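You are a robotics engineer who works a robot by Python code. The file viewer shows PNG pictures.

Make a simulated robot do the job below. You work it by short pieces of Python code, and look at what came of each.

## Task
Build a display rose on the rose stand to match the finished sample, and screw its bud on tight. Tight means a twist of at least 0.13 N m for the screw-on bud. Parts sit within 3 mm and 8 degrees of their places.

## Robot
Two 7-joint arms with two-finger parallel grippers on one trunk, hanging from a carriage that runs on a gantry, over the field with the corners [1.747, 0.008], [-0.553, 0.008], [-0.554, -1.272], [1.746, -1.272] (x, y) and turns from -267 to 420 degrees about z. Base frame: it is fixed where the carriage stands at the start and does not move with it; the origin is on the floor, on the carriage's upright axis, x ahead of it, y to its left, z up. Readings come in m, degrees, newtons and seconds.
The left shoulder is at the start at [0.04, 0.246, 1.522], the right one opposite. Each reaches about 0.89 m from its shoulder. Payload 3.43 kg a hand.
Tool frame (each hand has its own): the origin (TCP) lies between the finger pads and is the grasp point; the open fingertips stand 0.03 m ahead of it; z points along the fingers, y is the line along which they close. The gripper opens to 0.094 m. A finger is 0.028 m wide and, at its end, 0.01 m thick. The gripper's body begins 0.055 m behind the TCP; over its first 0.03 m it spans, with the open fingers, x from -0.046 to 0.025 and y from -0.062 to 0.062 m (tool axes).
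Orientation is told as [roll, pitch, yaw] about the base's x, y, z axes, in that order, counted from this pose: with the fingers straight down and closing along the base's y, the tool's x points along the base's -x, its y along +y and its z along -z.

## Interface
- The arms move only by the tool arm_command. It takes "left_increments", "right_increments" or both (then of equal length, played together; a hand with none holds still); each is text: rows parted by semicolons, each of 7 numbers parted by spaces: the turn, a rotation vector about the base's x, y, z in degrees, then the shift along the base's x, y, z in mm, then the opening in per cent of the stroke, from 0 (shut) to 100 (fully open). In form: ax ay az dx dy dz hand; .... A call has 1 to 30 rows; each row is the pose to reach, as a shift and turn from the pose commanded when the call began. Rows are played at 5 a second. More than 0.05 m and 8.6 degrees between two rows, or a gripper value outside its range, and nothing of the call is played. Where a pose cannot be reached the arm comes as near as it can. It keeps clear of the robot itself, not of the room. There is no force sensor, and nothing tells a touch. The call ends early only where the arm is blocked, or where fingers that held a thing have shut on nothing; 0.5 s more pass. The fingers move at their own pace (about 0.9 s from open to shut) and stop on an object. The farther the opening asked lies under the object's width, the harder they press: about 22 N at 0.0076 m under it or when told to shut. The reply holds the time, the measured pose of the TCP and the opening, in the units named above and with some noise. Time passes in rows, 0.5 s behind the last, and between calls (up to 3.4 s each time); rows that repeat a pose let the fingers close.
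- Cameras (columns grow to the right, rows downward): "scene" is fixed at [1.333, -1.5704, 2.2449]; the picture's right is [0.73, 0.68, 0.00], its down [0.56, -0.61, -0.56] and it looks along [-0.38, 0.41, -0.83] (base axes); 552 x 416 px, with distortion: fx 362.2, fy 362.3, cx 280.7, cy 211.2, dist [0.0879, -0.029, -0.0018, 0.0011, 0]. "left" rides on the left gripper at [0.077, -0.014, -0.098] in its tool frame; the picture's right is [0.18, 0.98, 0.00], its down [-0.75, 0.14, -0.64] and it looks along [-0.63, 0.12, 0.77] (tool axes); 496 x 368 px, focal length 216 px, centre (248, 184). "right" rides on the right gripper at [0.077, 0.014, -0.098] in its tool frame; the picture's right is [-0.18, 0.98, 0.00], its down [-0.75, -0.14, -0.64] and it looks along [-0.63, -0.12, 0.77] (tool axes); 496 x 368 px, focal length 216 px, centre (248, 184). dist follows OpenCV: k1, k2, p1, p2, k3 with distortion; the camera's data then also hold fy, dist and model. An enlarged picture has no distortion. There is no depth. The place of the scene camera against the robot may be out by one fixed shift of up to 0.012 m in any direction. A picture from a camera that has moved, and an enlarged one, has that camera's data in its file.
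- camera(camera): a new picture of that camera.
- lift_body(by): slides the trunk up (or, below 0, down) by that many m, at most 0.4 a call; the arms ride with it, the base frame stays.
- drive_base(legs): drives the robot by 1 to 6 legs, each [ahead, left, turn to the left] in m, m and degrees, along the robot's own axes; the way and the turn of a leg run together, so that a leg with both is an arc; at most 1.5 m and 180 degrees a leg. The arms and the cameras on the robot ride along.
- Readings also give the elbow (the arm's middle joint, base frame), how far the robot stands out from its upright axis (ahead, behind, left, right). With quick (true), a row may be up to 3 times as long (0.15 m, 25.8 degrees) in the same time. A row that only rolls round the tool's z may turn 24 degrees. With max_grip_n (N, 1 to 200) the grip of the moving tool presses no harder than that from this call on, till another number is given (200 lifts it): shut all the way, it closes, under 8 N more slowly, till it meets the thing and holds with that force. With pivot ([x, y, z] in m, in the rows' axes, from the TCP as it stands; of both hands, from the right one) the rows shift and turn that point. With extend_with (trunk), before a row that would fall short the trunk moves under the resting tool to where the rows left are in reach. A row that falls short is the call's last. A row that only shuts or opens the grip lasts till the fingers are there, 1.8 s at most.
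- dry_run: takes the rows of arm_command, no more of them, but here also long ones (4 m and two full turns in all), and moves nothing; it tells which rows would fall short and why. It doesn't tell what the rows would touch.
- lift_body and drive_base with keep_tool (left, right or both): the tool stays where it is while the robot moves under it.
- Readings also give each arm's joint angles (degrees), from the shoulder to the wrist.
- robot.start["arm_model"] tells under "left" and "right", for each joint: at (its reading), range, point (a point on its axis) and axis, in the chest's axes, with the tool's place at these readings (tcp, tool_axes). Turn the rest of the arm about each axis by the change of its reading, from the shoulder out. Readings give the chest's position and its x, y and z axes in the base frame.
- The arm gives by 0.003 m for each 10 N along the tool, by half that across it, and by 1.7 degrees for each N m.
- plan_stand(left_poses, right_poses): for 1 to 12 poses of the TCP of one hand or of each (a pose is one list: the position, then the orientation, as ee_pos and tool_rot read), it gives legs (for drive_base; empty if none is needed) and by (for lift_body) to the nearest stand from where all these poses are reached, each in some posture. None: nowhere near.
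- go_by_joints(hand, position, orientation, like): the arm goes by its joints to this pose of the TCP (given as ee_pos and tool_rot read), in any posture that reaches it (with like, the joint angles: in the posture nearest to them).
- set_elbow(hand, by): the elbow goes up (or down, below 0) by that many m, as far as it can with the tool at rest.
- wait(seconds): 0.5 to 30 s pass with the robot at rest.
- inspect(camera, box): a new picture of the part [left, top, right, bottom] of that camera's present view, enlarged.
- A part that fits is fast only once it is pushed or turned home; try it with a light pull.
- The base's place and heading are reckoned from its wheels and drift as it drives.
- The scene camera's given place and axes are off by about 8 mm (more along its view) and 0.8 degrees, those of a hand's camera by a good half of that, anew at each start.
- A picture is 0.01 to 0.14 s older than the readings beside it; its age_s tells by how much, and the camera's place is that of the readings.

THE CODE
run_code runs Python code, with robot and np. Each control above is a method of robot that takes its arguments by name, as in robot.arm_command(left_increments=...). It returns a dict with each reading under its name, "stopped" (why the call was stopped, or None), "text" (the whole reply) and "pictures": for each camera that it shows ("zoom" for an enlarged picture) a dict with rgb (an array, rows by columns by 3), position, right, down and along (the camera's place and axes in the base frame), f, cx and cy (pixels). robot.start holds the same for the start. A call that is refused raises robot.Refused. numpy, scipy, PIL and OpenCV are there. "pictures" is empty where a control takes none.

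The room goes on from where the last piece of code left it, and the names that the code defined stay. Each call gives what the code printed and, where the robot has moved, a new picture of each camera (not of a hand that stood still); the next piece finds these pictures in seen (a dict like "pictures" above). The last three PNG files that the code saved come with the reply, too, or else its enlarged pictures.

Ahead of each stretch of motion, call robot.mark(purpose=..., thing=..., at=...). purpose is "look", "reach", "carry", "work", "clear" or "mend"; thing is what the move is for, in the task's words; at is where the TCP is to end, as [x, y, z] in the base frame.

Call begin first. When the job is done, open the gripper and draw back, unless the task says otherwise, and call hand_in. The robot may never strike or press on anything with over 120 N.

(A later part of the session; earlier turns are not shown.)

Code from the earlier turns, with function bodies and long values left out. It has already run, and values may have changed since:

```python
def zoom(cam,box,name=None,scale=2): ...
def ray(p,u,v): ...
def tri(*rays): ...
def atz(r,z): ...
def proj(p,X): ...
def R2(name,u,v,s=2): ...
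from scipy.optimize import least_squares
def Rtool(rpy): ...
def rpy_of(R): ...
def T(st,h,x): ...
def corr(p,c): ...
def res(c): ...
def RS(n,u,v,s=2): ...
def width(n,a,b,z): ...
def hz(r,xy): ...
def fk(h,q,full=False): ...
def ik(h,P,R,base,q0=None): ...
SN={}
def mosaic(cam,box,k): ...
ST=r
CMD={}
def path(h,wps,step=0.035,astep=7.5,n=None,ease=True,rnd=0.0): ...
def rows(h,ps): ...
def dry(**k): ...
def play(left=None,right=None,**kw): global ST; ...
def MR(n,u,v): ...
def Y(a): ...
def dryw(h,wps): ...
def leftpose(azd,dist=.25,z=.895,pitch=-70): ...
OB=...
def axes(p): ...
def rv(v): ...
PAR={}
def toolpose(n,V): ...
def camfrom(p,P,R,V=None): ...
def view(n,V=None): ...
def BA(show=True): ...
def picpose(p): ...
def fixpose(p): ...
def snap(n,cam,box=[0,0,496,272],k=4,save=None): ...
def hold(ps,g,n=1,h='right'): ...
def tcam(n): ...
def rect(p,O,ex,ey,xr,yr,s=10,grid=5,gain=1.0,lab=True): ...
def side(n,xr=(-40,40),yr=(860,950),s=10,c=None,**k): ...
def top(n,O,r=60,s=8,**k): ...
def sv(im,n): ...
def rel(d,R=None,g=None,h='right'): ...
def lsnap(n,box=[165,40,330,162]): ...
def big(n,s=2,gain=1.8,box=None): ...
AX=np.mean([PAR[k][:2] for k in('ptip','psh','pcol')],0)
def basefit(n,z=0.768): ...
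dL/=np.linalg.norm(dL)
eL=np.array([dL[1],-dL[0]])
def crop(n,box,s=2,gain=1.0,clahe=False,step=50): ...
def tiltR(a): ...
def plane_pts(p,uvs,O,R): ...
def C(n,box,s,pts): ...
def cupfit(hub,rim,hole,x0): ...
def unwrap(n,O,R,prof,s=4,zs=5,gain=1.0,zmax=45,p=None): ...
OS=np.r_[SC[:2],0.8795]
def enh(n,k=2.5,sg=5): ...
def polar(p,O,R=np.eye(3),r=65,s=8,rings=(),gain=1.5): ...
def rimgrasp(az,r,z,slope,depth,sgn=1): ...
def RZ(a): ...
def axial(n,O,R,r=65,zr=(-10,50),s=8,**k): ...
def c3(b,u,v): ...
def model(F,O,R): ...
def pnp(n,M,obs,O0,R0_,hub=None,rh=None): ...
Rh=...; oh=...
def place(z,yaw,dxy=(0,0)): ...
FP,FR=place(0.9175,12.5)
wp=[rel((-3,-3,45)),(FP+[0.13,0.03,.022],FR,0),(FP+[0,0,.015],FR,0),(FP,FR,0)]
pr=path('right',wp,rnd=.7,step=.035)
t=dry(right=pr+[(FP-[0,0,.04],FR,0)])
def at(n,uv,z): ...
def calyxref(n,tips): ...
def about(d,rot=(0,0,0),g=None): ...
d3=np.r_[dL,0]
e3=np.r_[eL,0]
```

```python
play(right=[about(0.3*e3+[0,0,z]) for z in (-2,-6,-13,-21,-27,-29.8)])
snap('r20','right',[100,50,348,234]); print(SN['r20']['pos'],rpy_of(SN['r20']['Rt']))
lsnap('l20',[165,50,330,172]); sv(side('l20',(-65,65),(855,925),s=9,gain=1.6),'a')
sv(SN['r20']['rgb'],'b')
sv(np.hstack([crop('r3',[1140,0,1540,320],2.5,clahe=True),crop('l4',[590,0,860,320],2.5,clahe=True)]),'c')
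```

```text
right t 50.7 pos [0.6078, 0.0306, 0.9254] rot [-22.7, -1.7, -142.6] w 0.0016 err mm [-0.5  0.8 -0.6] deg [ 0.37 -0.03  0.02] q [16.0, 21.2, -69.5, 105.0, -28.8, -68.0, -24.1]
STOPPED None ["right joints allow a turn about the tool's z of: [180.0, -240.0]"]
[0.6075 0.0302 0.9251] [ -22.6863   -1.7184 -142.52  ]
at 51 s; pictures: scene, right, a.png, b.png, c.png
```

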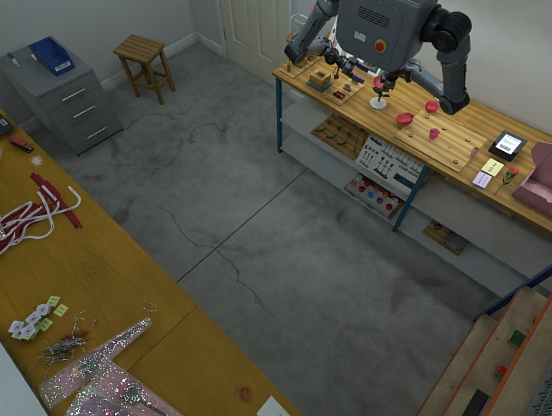

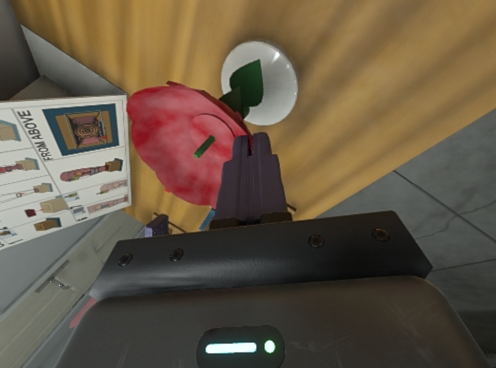

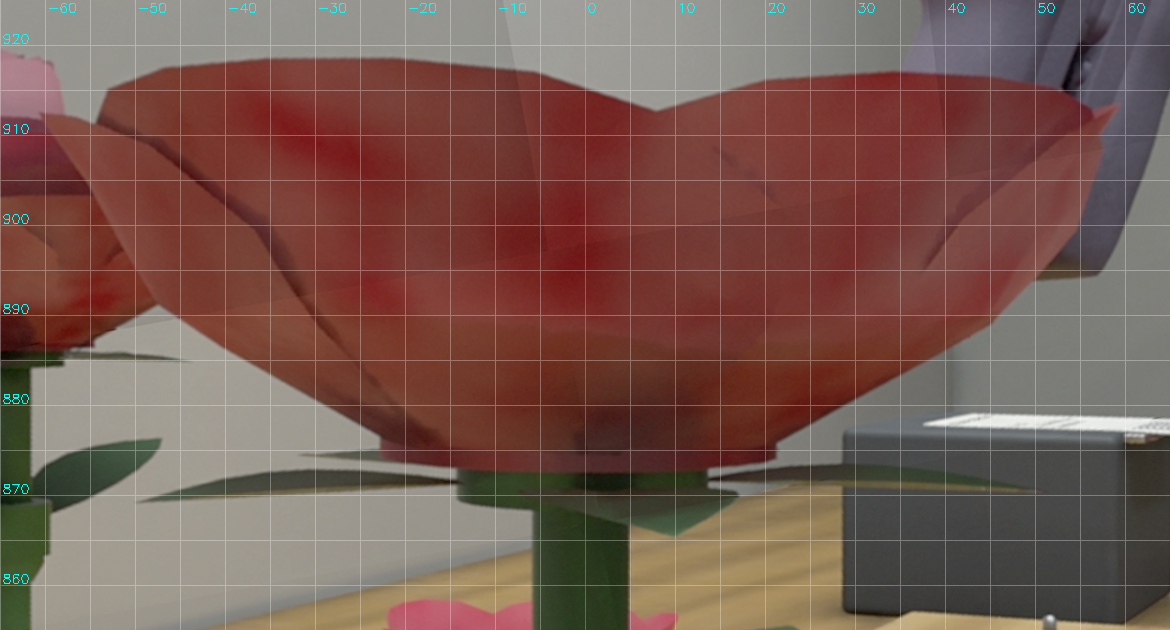

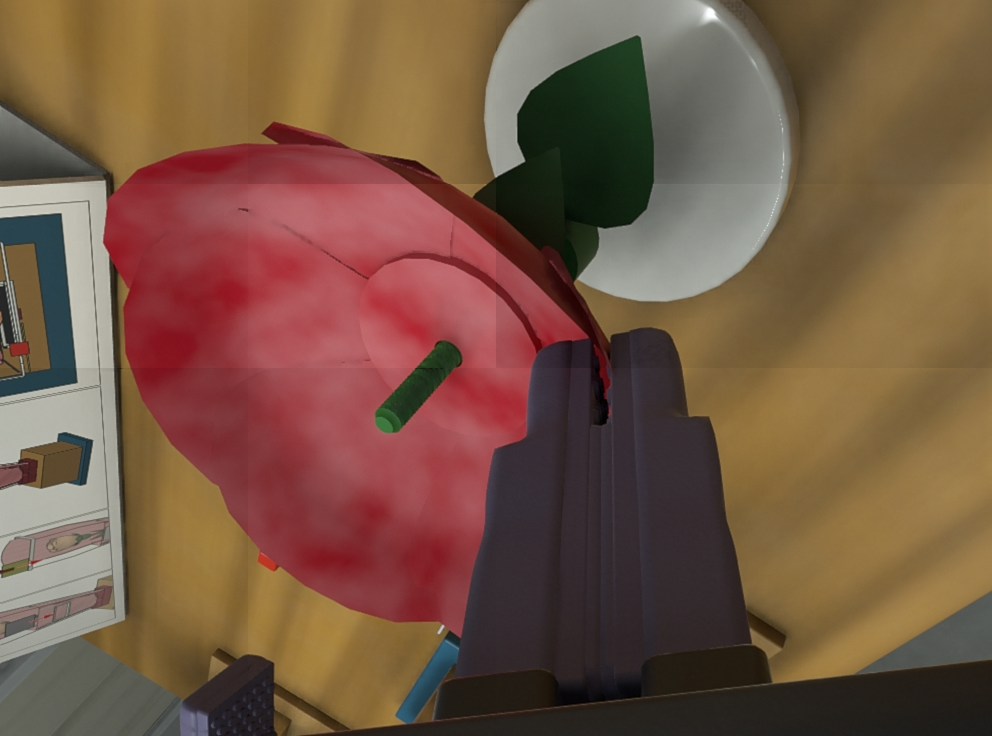

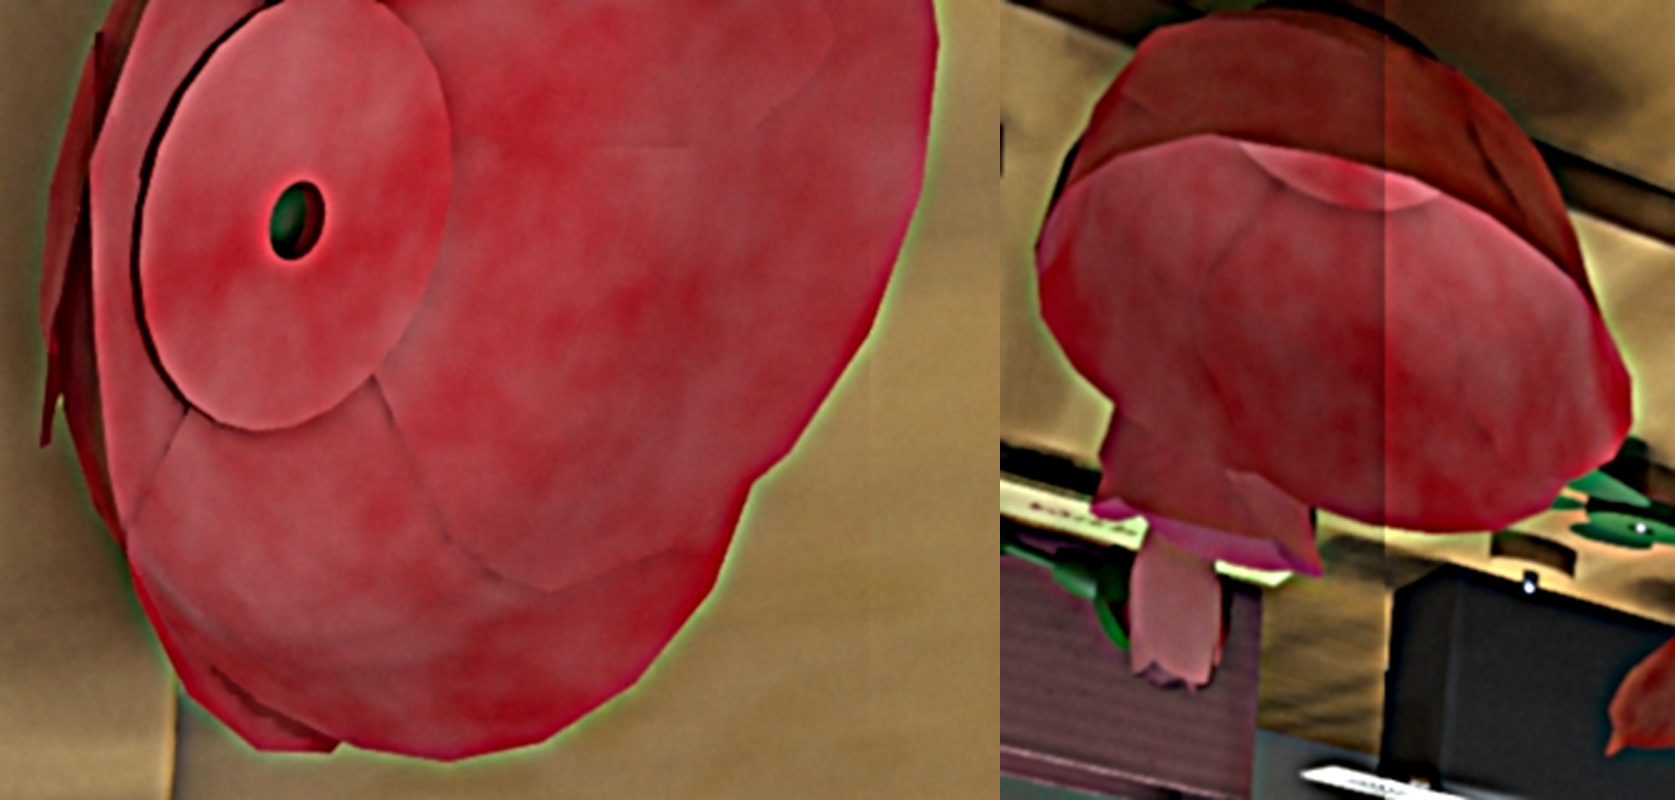

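```python
b3=[1140,0]; bl=[590,0]
hub2=[C('r3',b3,2.5,[(141,240),(160,140),(205,65),(265,8),(390,10),(437,80),(453,160),(440,255),(375,372),(320,415),(260,430),(200,412),(160,350)]),C('l4',bl,2.5,[(240,145),(300,190),(370,210),(435,198)])]
rim2=[C('r3',b3,2.5,[(938,40),(922,190),(870,335),(790,455),(715,595),(635,685),(545,742),(445,760),(345,740),(130,560),(100,400),(92,165)]),
C('l4',bl,2.5,[(36,245),(100,165),(210,135),(400,180),(570,280),(630,375),(610,455),(490,530),(400,528),(75,370),(42,315)]),
C('Ssa',[0,0],1,[(117,258),(130,200),(170,177),(280,141),(350,145),(430,175),(441,205),(415,265),(330,300),(232,322),(150,295)])]
hole2=[C('r3',b3,2.5,[(298,220)])]
O2,R2_,D2=cupfit(hub2,rim2,hole2,[.78,.02,.772,0,-.3,.019,.046,.037])
PR2=[(0,20),(13,37),(38,46.5),(50,51)]
OS2=OS+[0,0,.005]
sv(np.vstack([unwrap(n,O2,R2_,PR2,zmax=50,zs=4,gain=1.3) for n in('r3','l4','Ssa','r9')]+[unwrap(n,OS2,np.eye(3),PR2,zmax=50,zs=4,gain=1.6) for n in('samp1','samp2','Sss')]),'a')
sv(np.vstack([np.hstack([polar(enh(n),O2+R2_[:,2]*D2[2],R2_,r=55,rings=[46],s=6) for n in('r3','l4','Ssa')]),np.hstack([polar(enh(n),OS2+[0,0,D2[2]],r=55,rings=[46],s=6) for n in('samp1','samp2','Sss')])]),'b')
sv(np.vstack([axial(n,O2,R2_,gain=1.5) for n in('l4','r9')]),'c')
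```

```text
O [0.7783 0.0327 0.7704] tilt 20.1 toward -176.1 rhub,rrim,h [18.9888 46.4641 38.2115] rms 0.69
l4 right side azimuth -81.0 elev 36.0
r9 right side azimuth 97.0 elev 22.0
at 51 s; pictures: a.png, b.png, c.png
```

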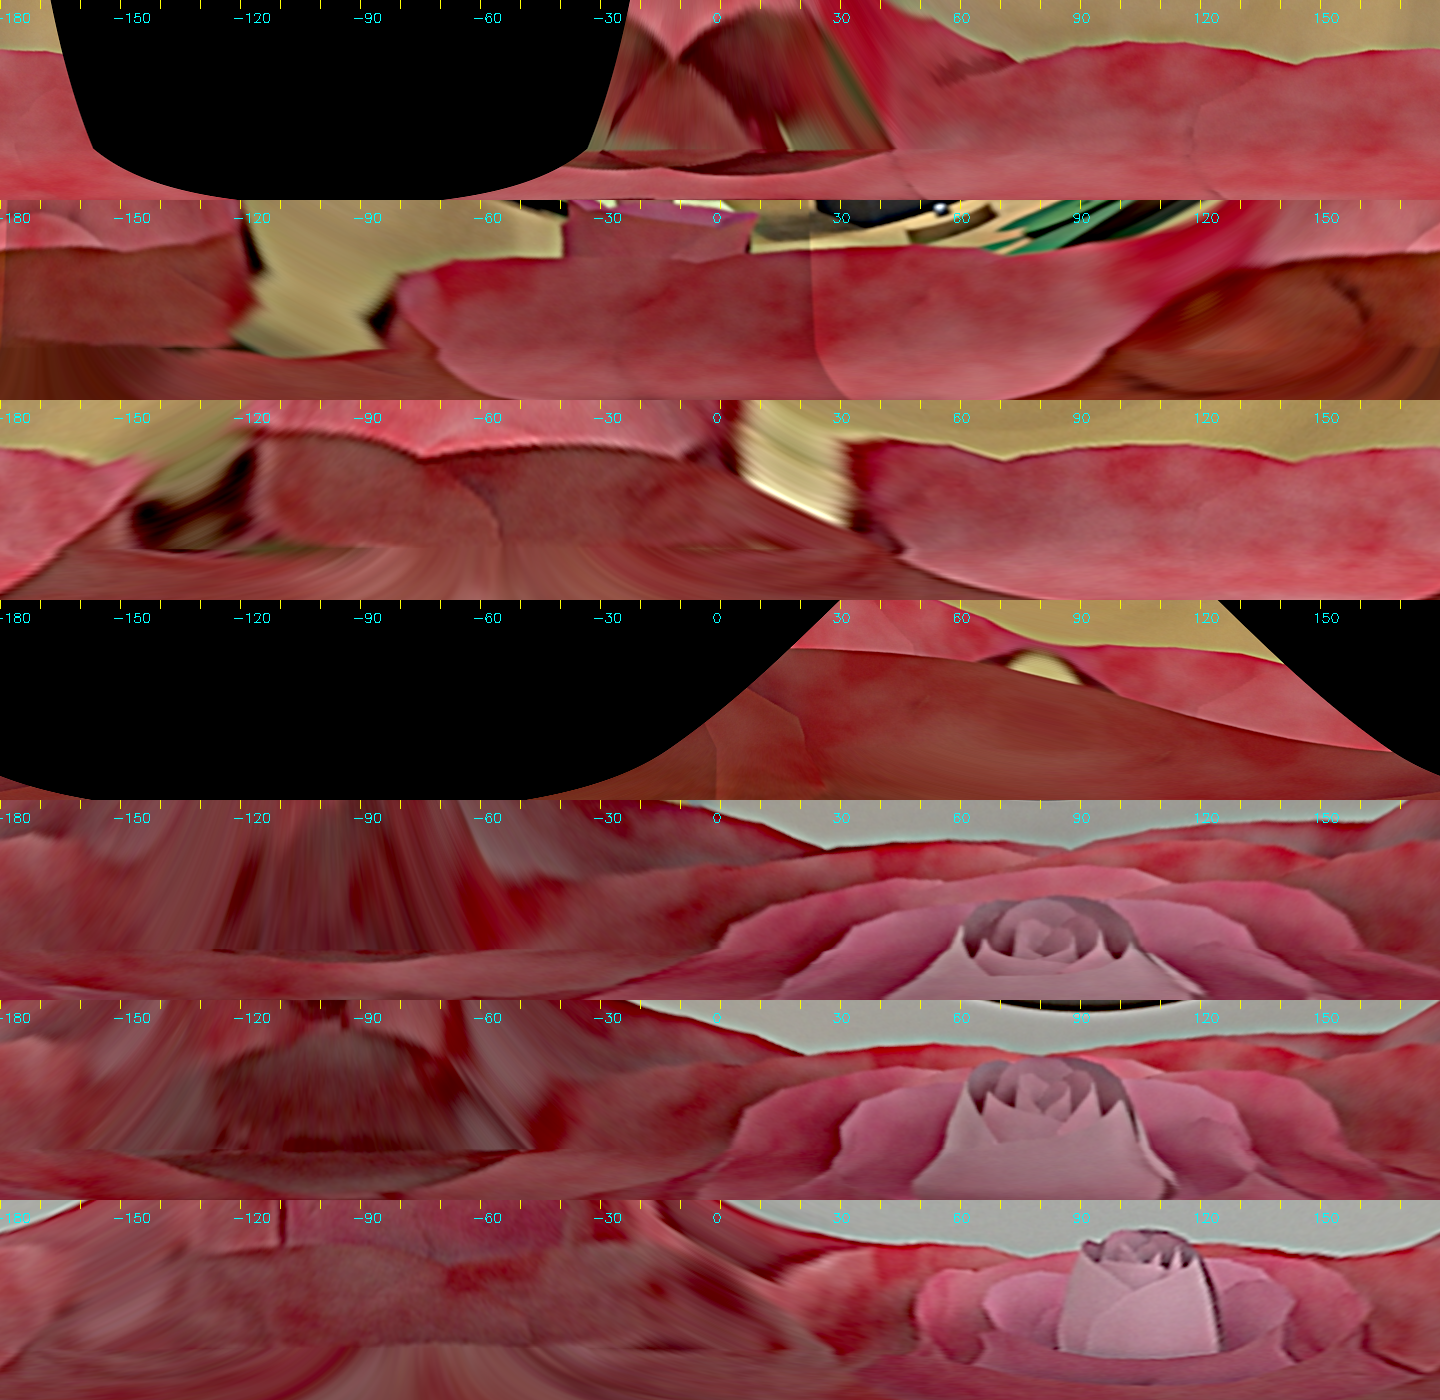

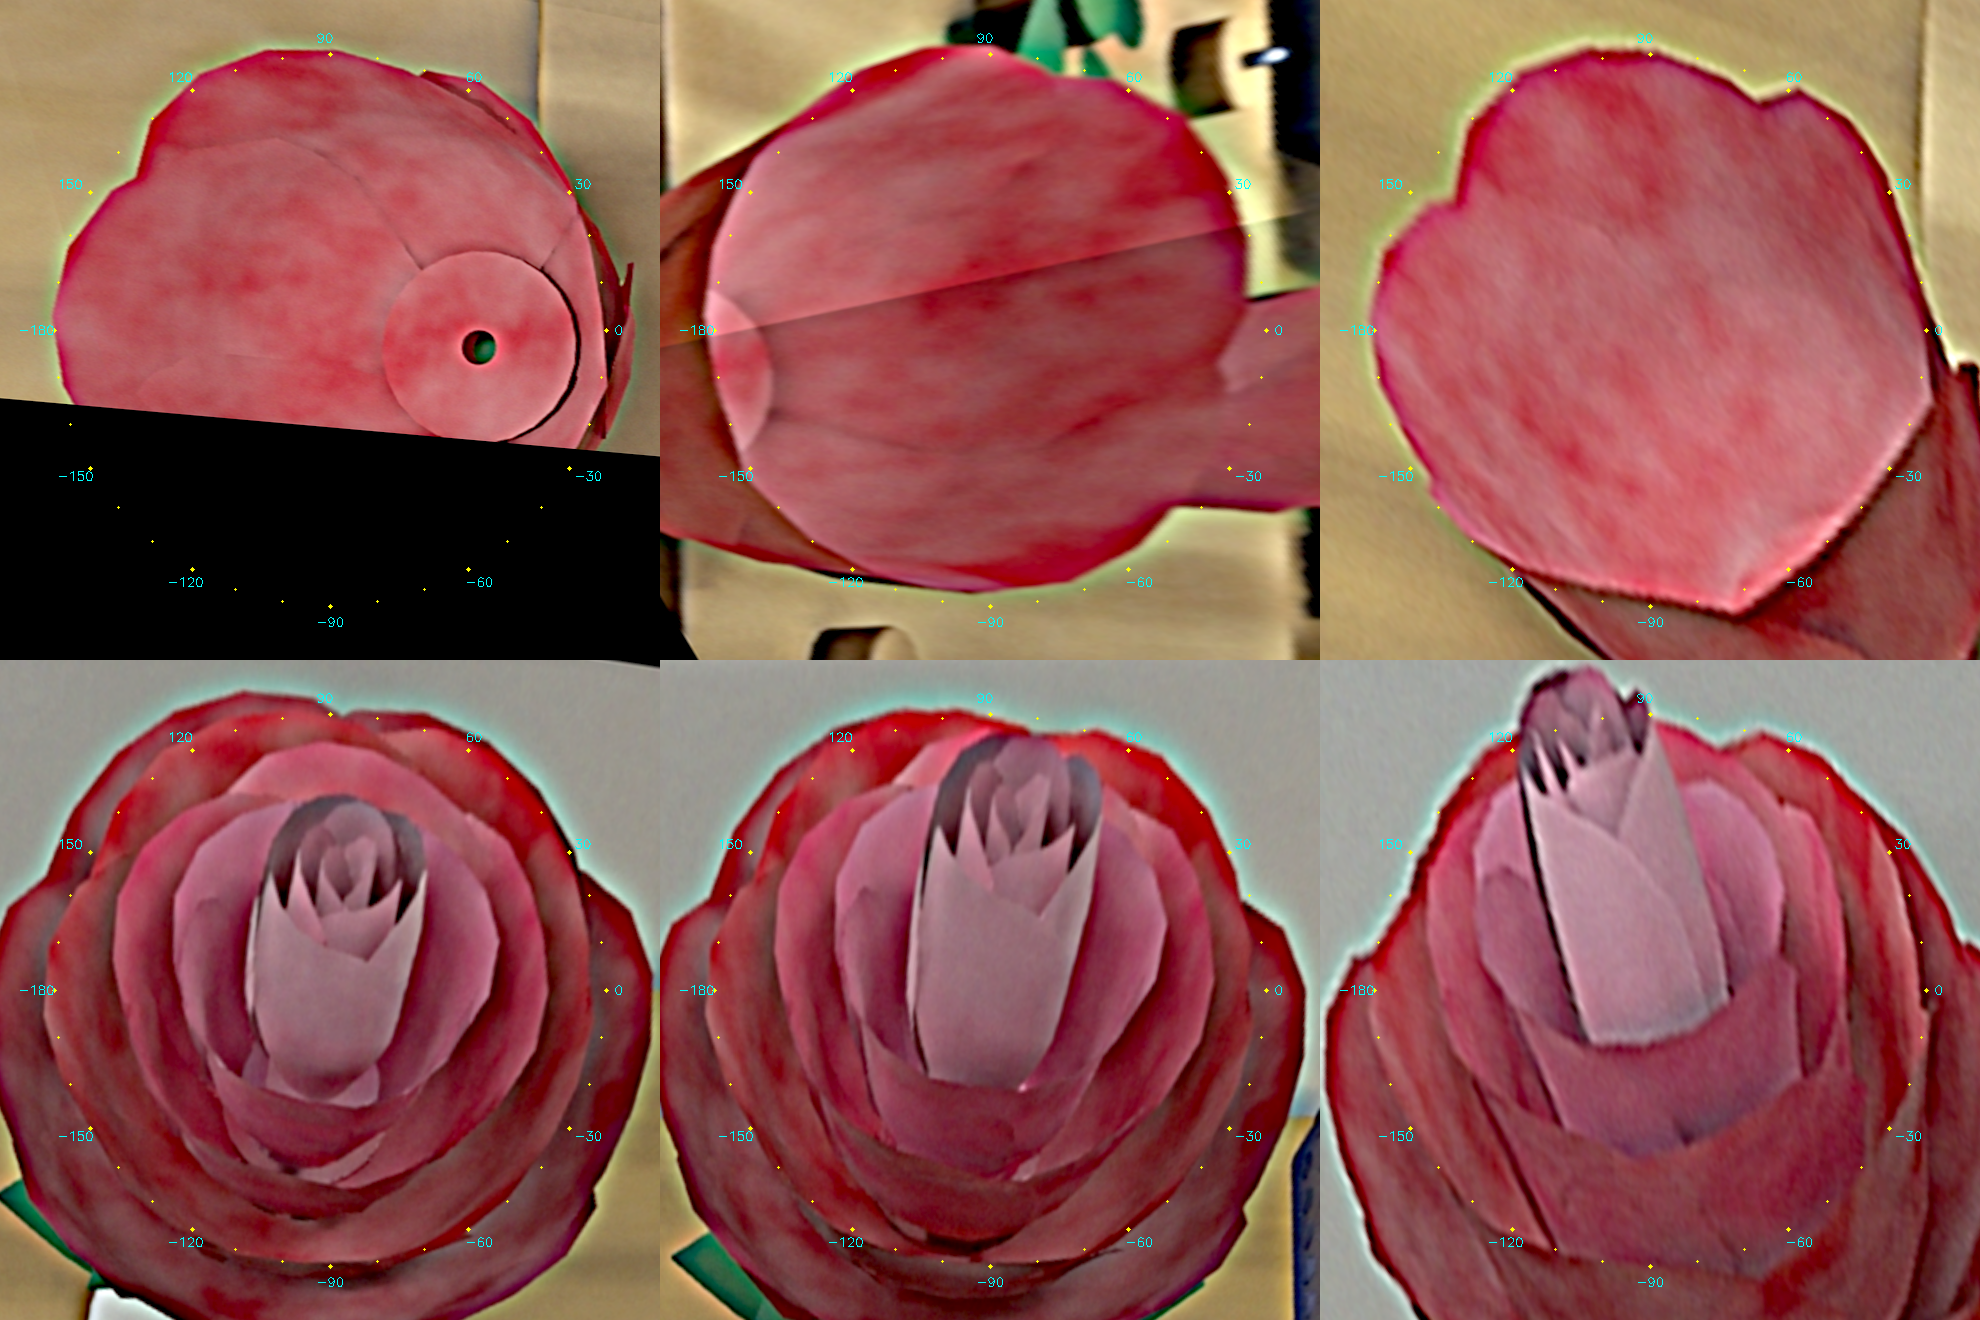

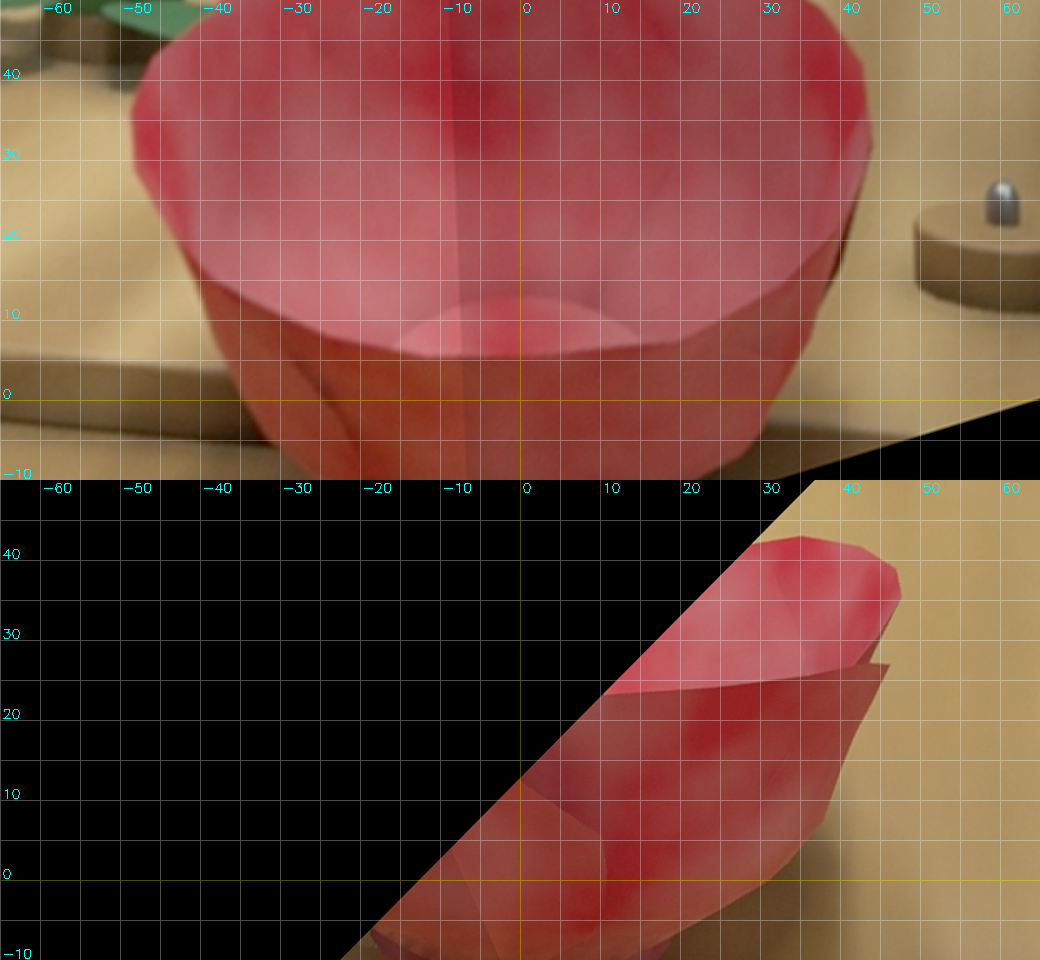

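```python
gp,gR=rimgrasp(-37,.0435,.037,18,.014,1); GP,GR=O2+R2_@gp,R2_@gR; pre=GP-0.045*GR[:,2]
FP,FR=np.r_[AX,.8845]+RZ(7.5)@gp,RZ(7.5)@gR; print(GP,rpy_of(GR),FP,rpy_of(FR))
back=rel(-35*CMD['right'][1][:,2],g=16)
wp=[back,(back[0]+[.07,0,.003],CMD['right'][1],20),(pre+[-.01,0,.03],GR,22),(pre,GR,22)]
pr=path('right',wp,rnd=.6,step=.035); t=dry(right=pr+[(GP,GR,0),(GP+[0,0,.05],GR,0),(FP+[.1,0,.07],FR,0),(FP+[0,0,.05],FR,0),(FP,FR,0)]); print(len(pr),t)
if t.startswith('every'):
    robot.mark(purpose='clear',thing='largest petal cup',at=list(back[0]))
    play(right=[rel((0,0,0),g=16)])
    if ST['right_width']>0.012:
        robot.mark(purpose='reach',thing='second petal cup',at=list(GP))
        play(right=path('right',wp,rnd=.6,step=.035))
        snap('r21','right',save='a'); print(SN['r21']['pos'],rpy_of(SN['r21']['Rt']))
        lsnap('l21',[165,50,330,172]); sv(side('l21',(-65,65),(855,925),s=9,gain=1.6),'b')
```

```text
[0.7969 0.0022 0.8321] [  -2.5576   12.9946 -125.2307] [0.6121 0.0499 0.9367] [ -18.     0.  -119.5]
9 every row is in reach
right t 51.5 pos [0.6078, 0.0304, 0.9254] rot [-22.7, -1.7, -142.6] w 0.0156 err mm [-0.5  0.6 -0.6] deg [ 0.37 -0.03  0.02] q [16.0, 21.2, -69.5, 105.0, -28.8, -68.0, -24.1]
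STOPPED None ["right joints allow a turn about the tool's z of: [180.0, -240.0]"]
right t 53.8 pos [0.7933, -0.0071, 0.8763] rot [-2.6, 13.0, -125.5] w 0.0215 err mm [0.6 0.1 0.4] deg [ 0.03  0.03 -0.26] q [11.4, 36.5, -64.9, 108.6, -50.4, -74.3, -27.0]
STOPPED None ["right joints allow a turn about the tool's z of: [310.0, -220.0]"]
[ 0.7941 -0.0072  0.8758] [  -2.5893   13.0276 -125.4143]
at 54 s; pictures: scene, right, a.png, b.png
```

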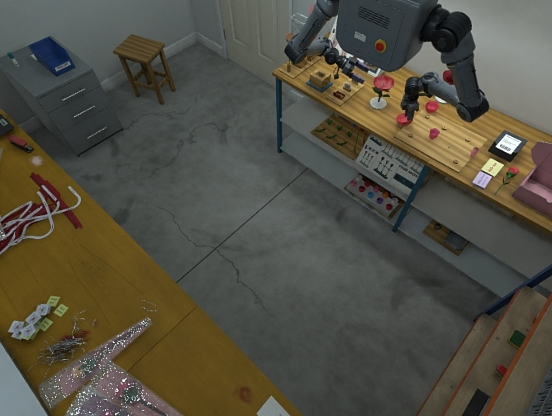

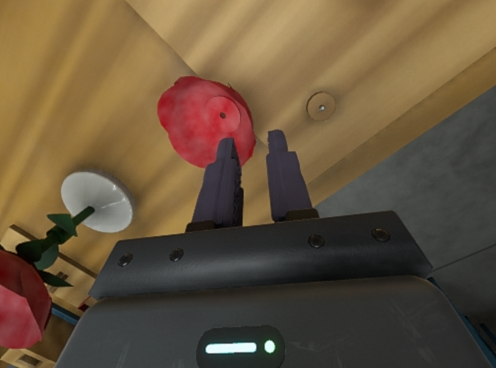

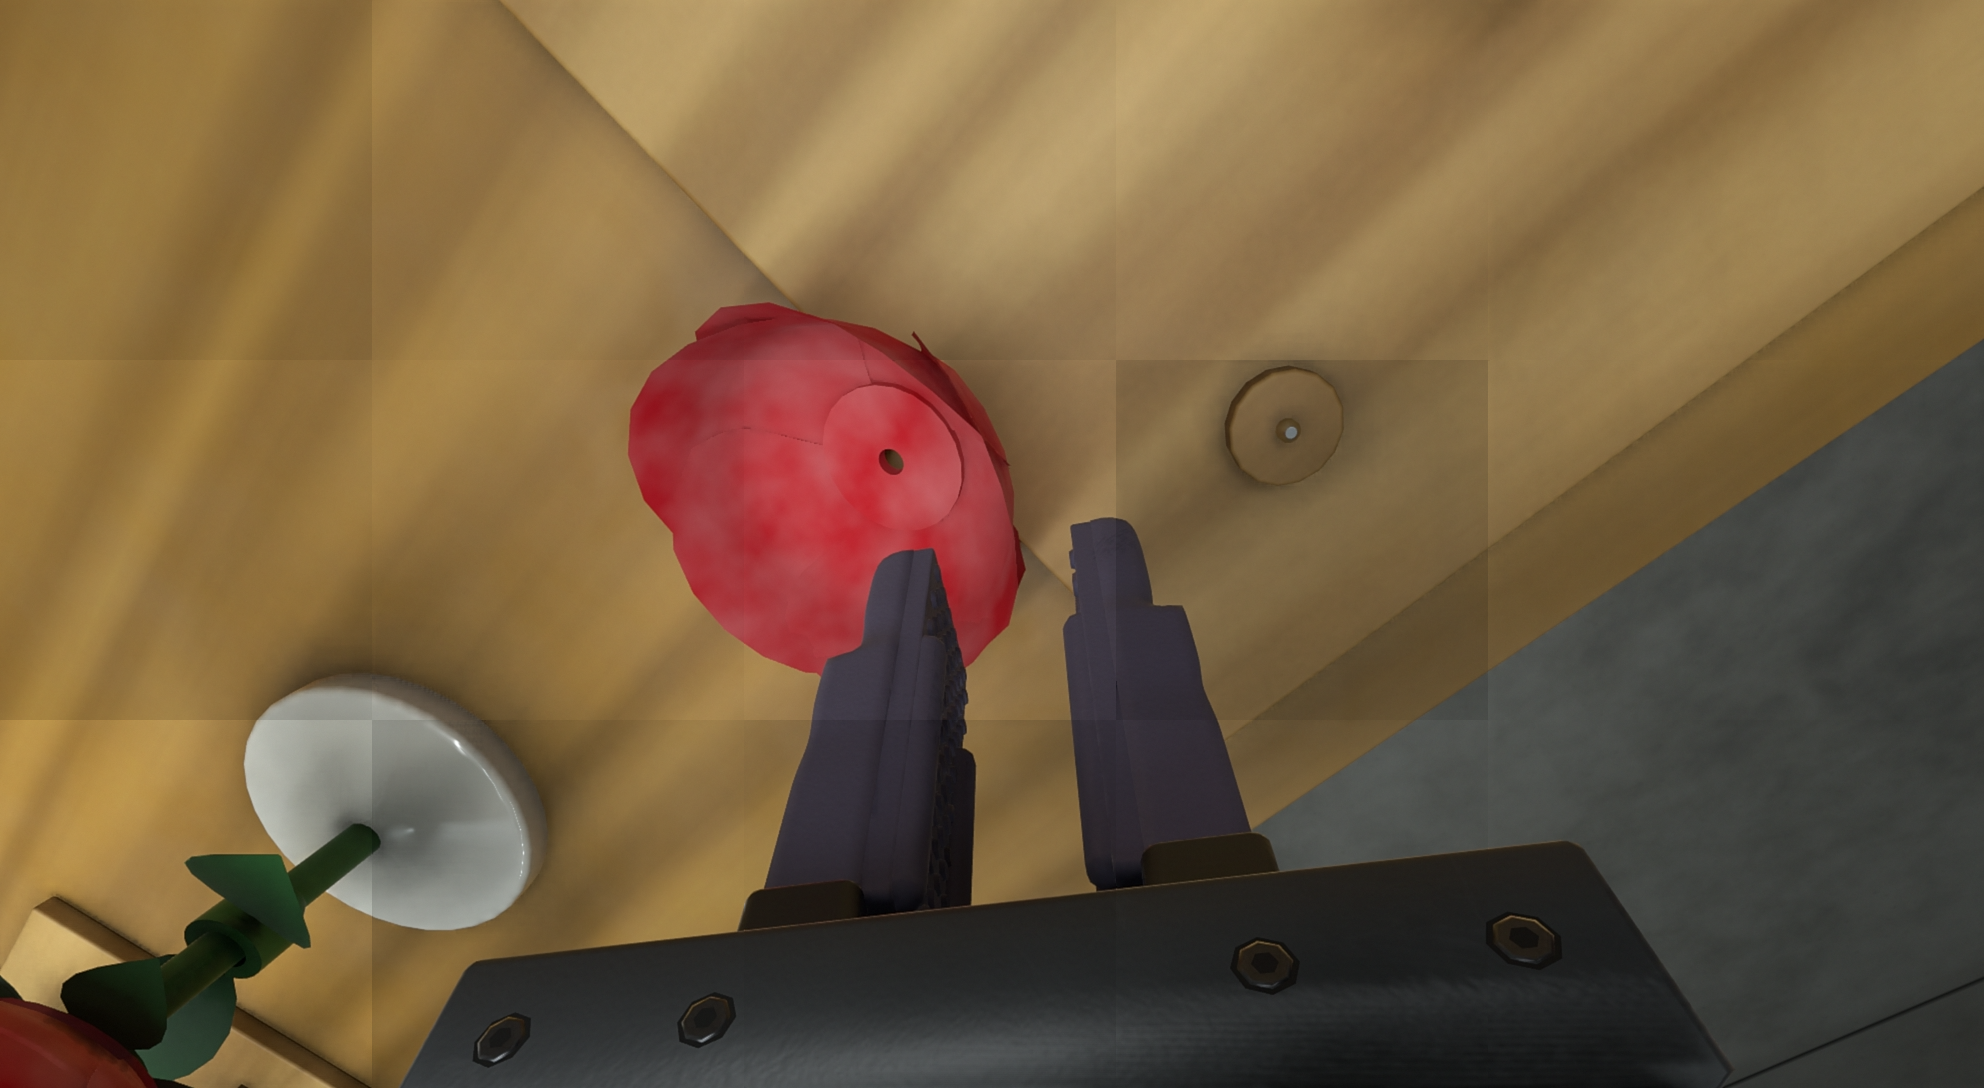

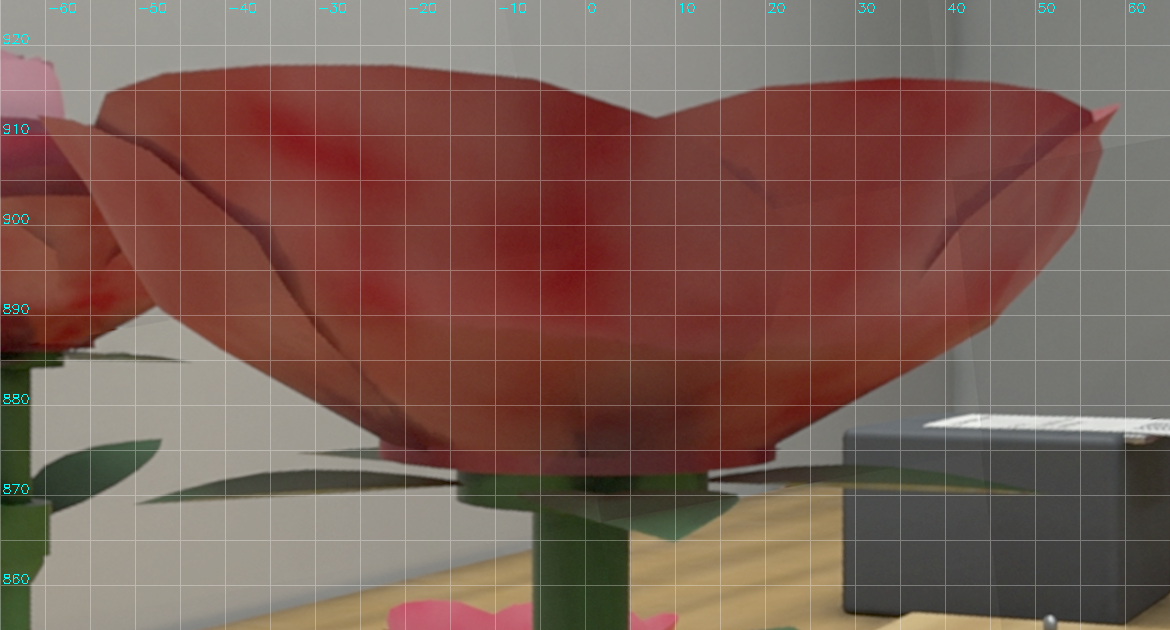

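```python
OB['pinA']['r21']=(1291,432); OB['h2']=dict(r3=(1140+298/2.5,88),r21=(891,461.5)); OB['tip']['r20']=(385.5,422)
BA(['right','nr21','ph2','ptip'])
hub2.append(C('r21',[0,0],1,[(823,440),(828,410),(845,392),(870,385),(900,390),(935,412),(957,448),(960,485),(945,516),(920,529)]))
rim2.append(C('r21',[0,0],1,[(720,309),(768,303),(835,324),(900,368),(978,432),(1005,490),(1018,580),(1008,627),(985,653),(800,669),(730,636),(693,593),(644,500),(629,452),(631,410),(655,370)]))
hole2.append(C('r21',[0,0],1,[(891,461.5)]))
O2,R2_,D2=cupfit(hub2,rim2,hole2,[.78,.02,.772,0,-.3,.019,.046,.037])
q=lambda u,v:(1140+u/2.5,v/2.5)
F2={'N143':dict(r3=q(752,487),r21=(672,532),Ssa=(218,169)),'V131':dict(r3=q(715,595),r21=(644,500)),'V119':dict(r3=q(635,685),r21=(629,452)),'V105':dict(r3=q(545,742),r21=(631,410)),
'V92':dict(r3=q(445,760),r21=(655,370)),'T70':dict(r3=q(332,752),r21=(695,333),r9=(1838,634)),'J125':dict(r3=q(374,375),r21=(823,444)),'J50':dict(r3=q(188,408),r21=(871,384))}
M2=model(F2,O2,R2_); M2['hole']=np.zeros(3)
sv(polar(enh('r21',1),O2+R2_[:,2]*.037,R2_,r=55,rings=[46],s=8),'b')
```

```text
[(('col', 'r0'), array([-2.2, -0.7])), (('slt-', 'l4'), array([2. , 1.2])), (('ssep', 'l4'), array([-2. , -1.1]))] rms 0.5079627132846675
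right [12.6 -5.5 -1.5  3.8 -2.  -3.3] +- [1.3 1.5 1.3 0.4 0.3 0.7]
nr21 [ 0.2 -0.   0.1  0.1  0.3 -0.2] +- [1.4 1.4 1.4 0.4 0.4 0.6]
ptip [570.   73.8 905.5] +- [0.4 0.3 0.6]
ph2 [778.1  32.7 770.1] +- [1.9 0.6 7.5]
O [0.7782 0.0328 0.7705] tilt 20.2 toward -177.6 rhub,rrim,h [19.0085 46.4794 38.0955] rms 0.67
N143 r 44.4 az 143.5 z 35.1 [0.2 0.2 0.3]
V131 r 47.3 az 131.7 z 37.0 [0.3 0.3]
V119 r 50.6 az 120.1 z 34.3 [0. 0.]
V105 r 48.3 az 104.3 z 37.4 [0. 0.]
V92 r 47.5 az 92.2 z 33.9 [0. 0.]
T70 r 46.1 az 75.4 z 32.3 [0.1 0.1 0.2]
J125 r 19.3 az 127.8 z -0.7 [0.1 0.1]
J50 r 21.1 az 43.9 z 5.0 [0.2 0.2]
at 54 s; pictures: b.png
```

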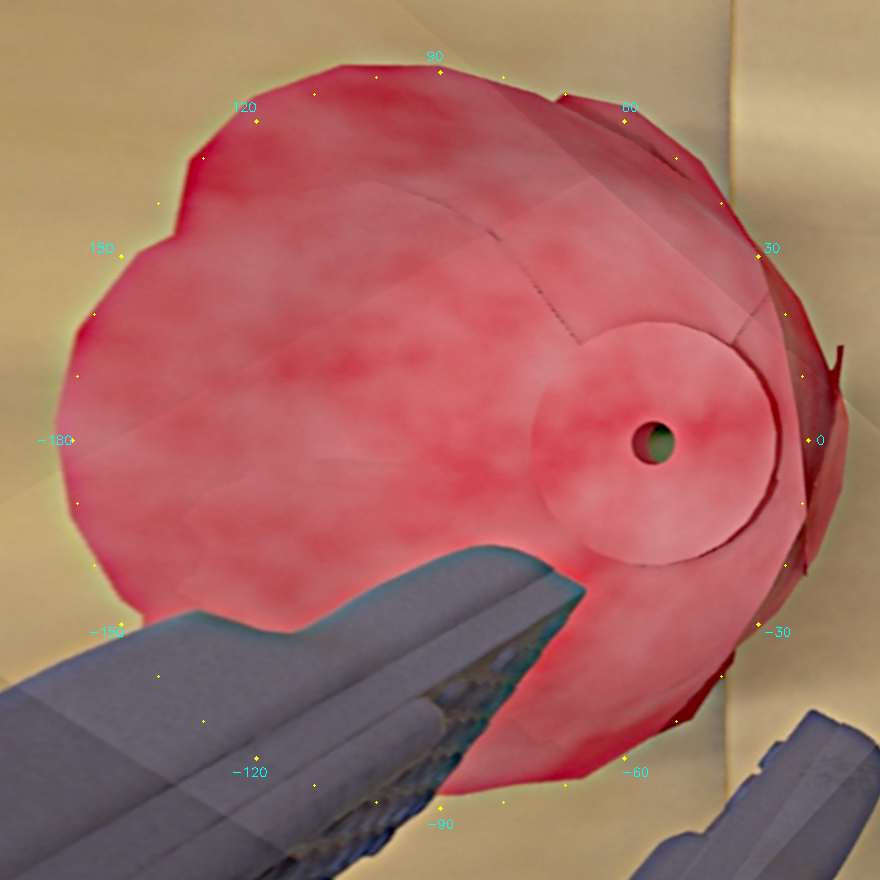

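```python
def lift_model(n,O,R,d): return {k:plane_pts(view(n),[uv],O+R[:,2]*z/1000,R)[0]+[0,0,z/1000] for k,(uv,z) in d.items()}
M2=lift_model('r21',O2,R2_,{'N143':((672,532),35.1),'V131':((644,500),37.3),'V119':((629,452),38.5),'V105':((631,410),39),'V92':((655,370),38),'T70':((695,333),32.3),'J125':((823,444),0),'hole':((891,461.5),0)})
gp,gR=rimgrasp(-37,.043,.037,18,.015,1); GP,GR=O2+R2_@gp,R2_@gR
pr=path('right',[(GP-0.025*GR[:,2],GR,20),(GP,GR,20)],step=.02)
play(right=hold(pr,0),max_grip_n=10)
snap('r22','right',[100,50,348,234],save='a'); print(SN['r22']['pos'],rpy_of(SN['r22']['Rt']))
```

```text
right t 56.2 pos [0.7954, 0.0028, 0.83] rot [-2.1, 12.8, -125.3] w 0.0028 err mm [-0.9 -0.5 -1.4] deg [ 0.11 -0.1  -0.08] q [18.6, 36.1, -76.8, 99.8, -37.0, -67.5, -32.1]
STOPPED None ["right joints allow a turn about the tool's z of: [260.0, -210.0]"]
[0.7964 0.0035 0.8299] [  -2.1533   12.8058 -125.3027]
at 56 s; pictures: scene, right, a.png
```

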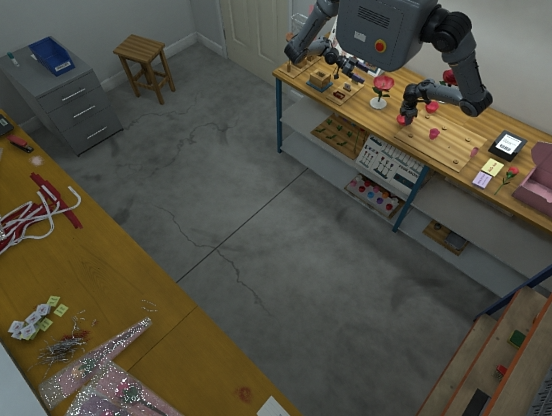

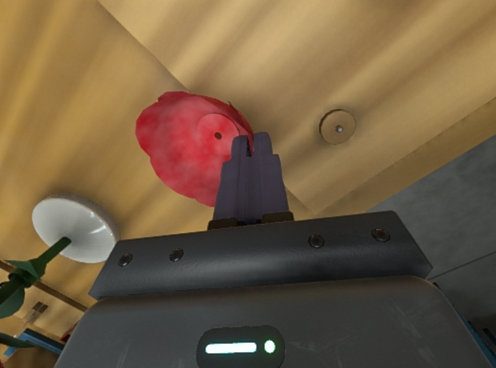

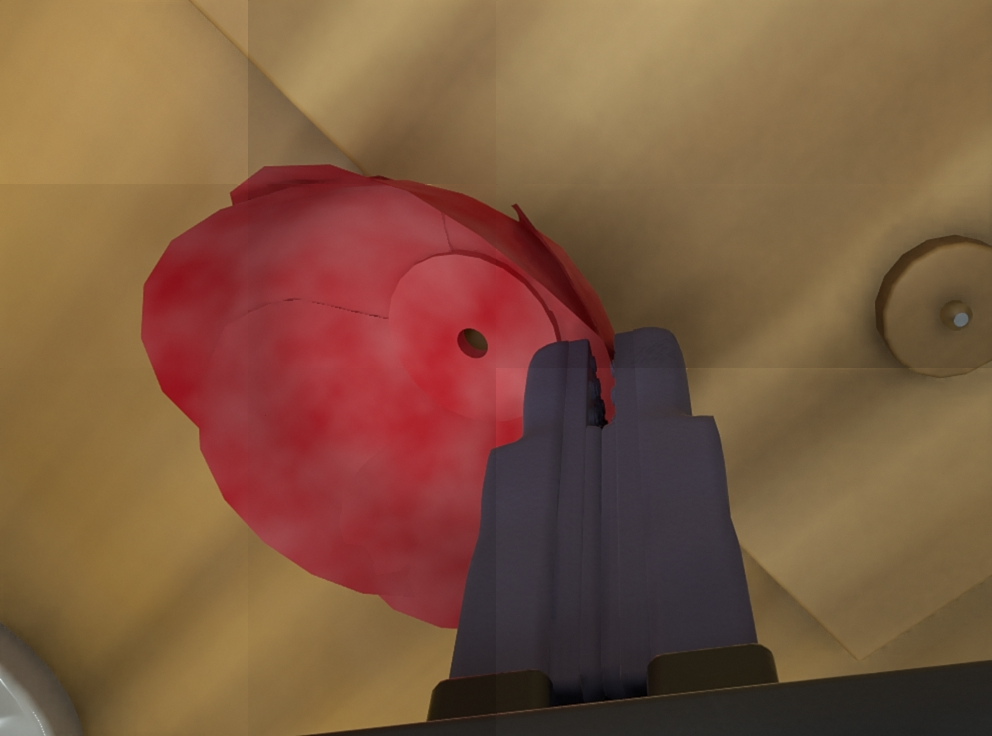

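```python
P_,R_=toolpose('r22',PAR)
oh,Rh=pnp('r22',M2,{'N143':(199,429),'V131':(161,390),'V119':(141,334),'V105':(144,285),'V92':(171,241),'T70':(230,193),'J125':(388,318),'hole':(472,343)},R_.T@(O2-P_),R_.T@R2_,hub=[(389,305),(398,280),(420,262),(453,254),(495,264),(530,291),(552,330)],rh=.019)
sv(rect(tcam('r22'),oh,Rh[:,0],Rh[:,1],(-30,30),(-30,30),12,gain=1.5),'a')
FP,FR=place(0.9235,7.5); print(FP,rpy_of(FR))
```

```text
res [-1.3 -1.6  0.5  0.4  0.4  0.6 -0.7  0.6  3.6 -2.1 -1.8  0.9  0.5  0.6
 -0.3  0.1 -0.4  0.2 -0.8 -0.   0.7 -0.1 -1.9] d [ 1.1511 -0.1838 -0.6529] [ 1.9485 -0.5753  2.5982]
[0.6092 0.0508 0.9742] [ -16.0432    1.4387 -117.2968]
at 56 s; pictures: a.png
```

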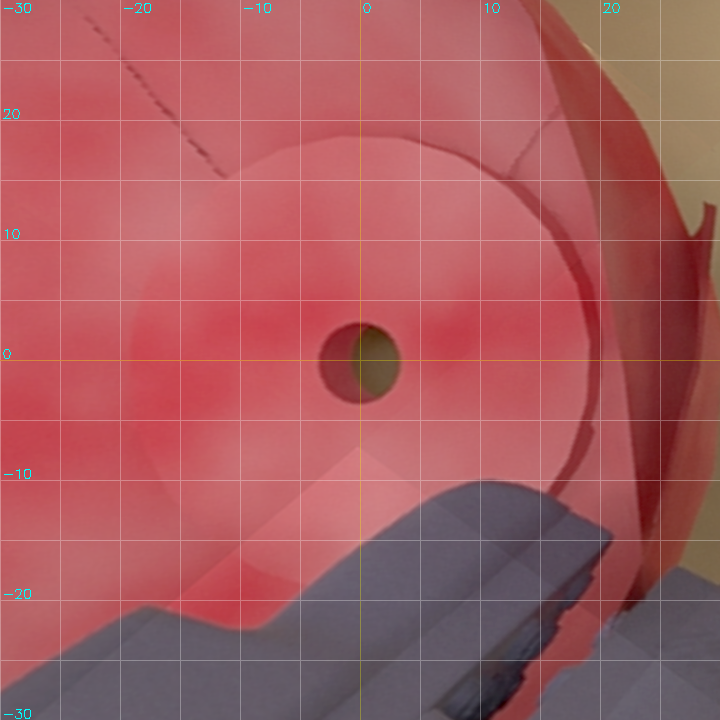

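```python
o_,d_=ray(tcam('r22'),471.8,343.6); oh=o_+d_*((oh-o_)@d_)
FP,FR=place(0.9255,7.5,(-.0001,-.0004))
wp=[rel((-3,0,50)),(FP+[0.11,-0.02,.008],FR,0),(FP+[0,0,.012],FR,0),(FP,FR,0)]
pr=path('right',wp,rnd=.6,step=.033); t=dry(right=pr+[(FP-[0,0,.04],FR,0)]); print(len(pr),t)
print(np.array([(p+R@oh-[*AX,0])*1000 for p,R,g in pr]).round(0))
if t.startswith('every'):
    robot.mark(purpose='carry',thing='second petal cup onto the spindle',at=list(FP-[0,0,.035]))
    play(right=pr)
    snap('r23','right',[100,20,348,234],save='a'); print(SN['r23']['pos'],rpy_of(SN['r23']['Rt']))
    lsnap('l23',[165,60,330,182]); sv(side('l23',(-55,55),(860,965),s=10,gain=1.6),'b')
```

```text
11 every row is in reach
[[207. -41. 788.]
 [204. -40. 818.]
 [186. -36. 844.]
 [164. -31. 870.]
 [141. -27. 896.]
 [119. -22. 922.]
 [ 92. -17. 934.]
 [ 63. -12. 935.]
 [ 33.  -6. 936.]
 [  6.  -1. 934.]
 [ -0.  -0. 926.]]
right t 59.0 pos [0.6081, 0.0514, 0.9749] rot [-16.2, 1.4, -117.6] w 0.0028 err mm [-1.2  0.9 -1.2] deg [ 0.04  0.16 -0.3 ] q [41.4, 16.3, -78.6, 103.0, -74.0, -51.4, 5.6]
STOPPED None ["right joints allow a turn about the tool's z of: [170.0, -220.0]"]
[0.609  0.0518 0.975 ] [ -16.1892    1.3869 -117.5537]
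at 59 s; pictures: scene, right, a.png, b.png
```

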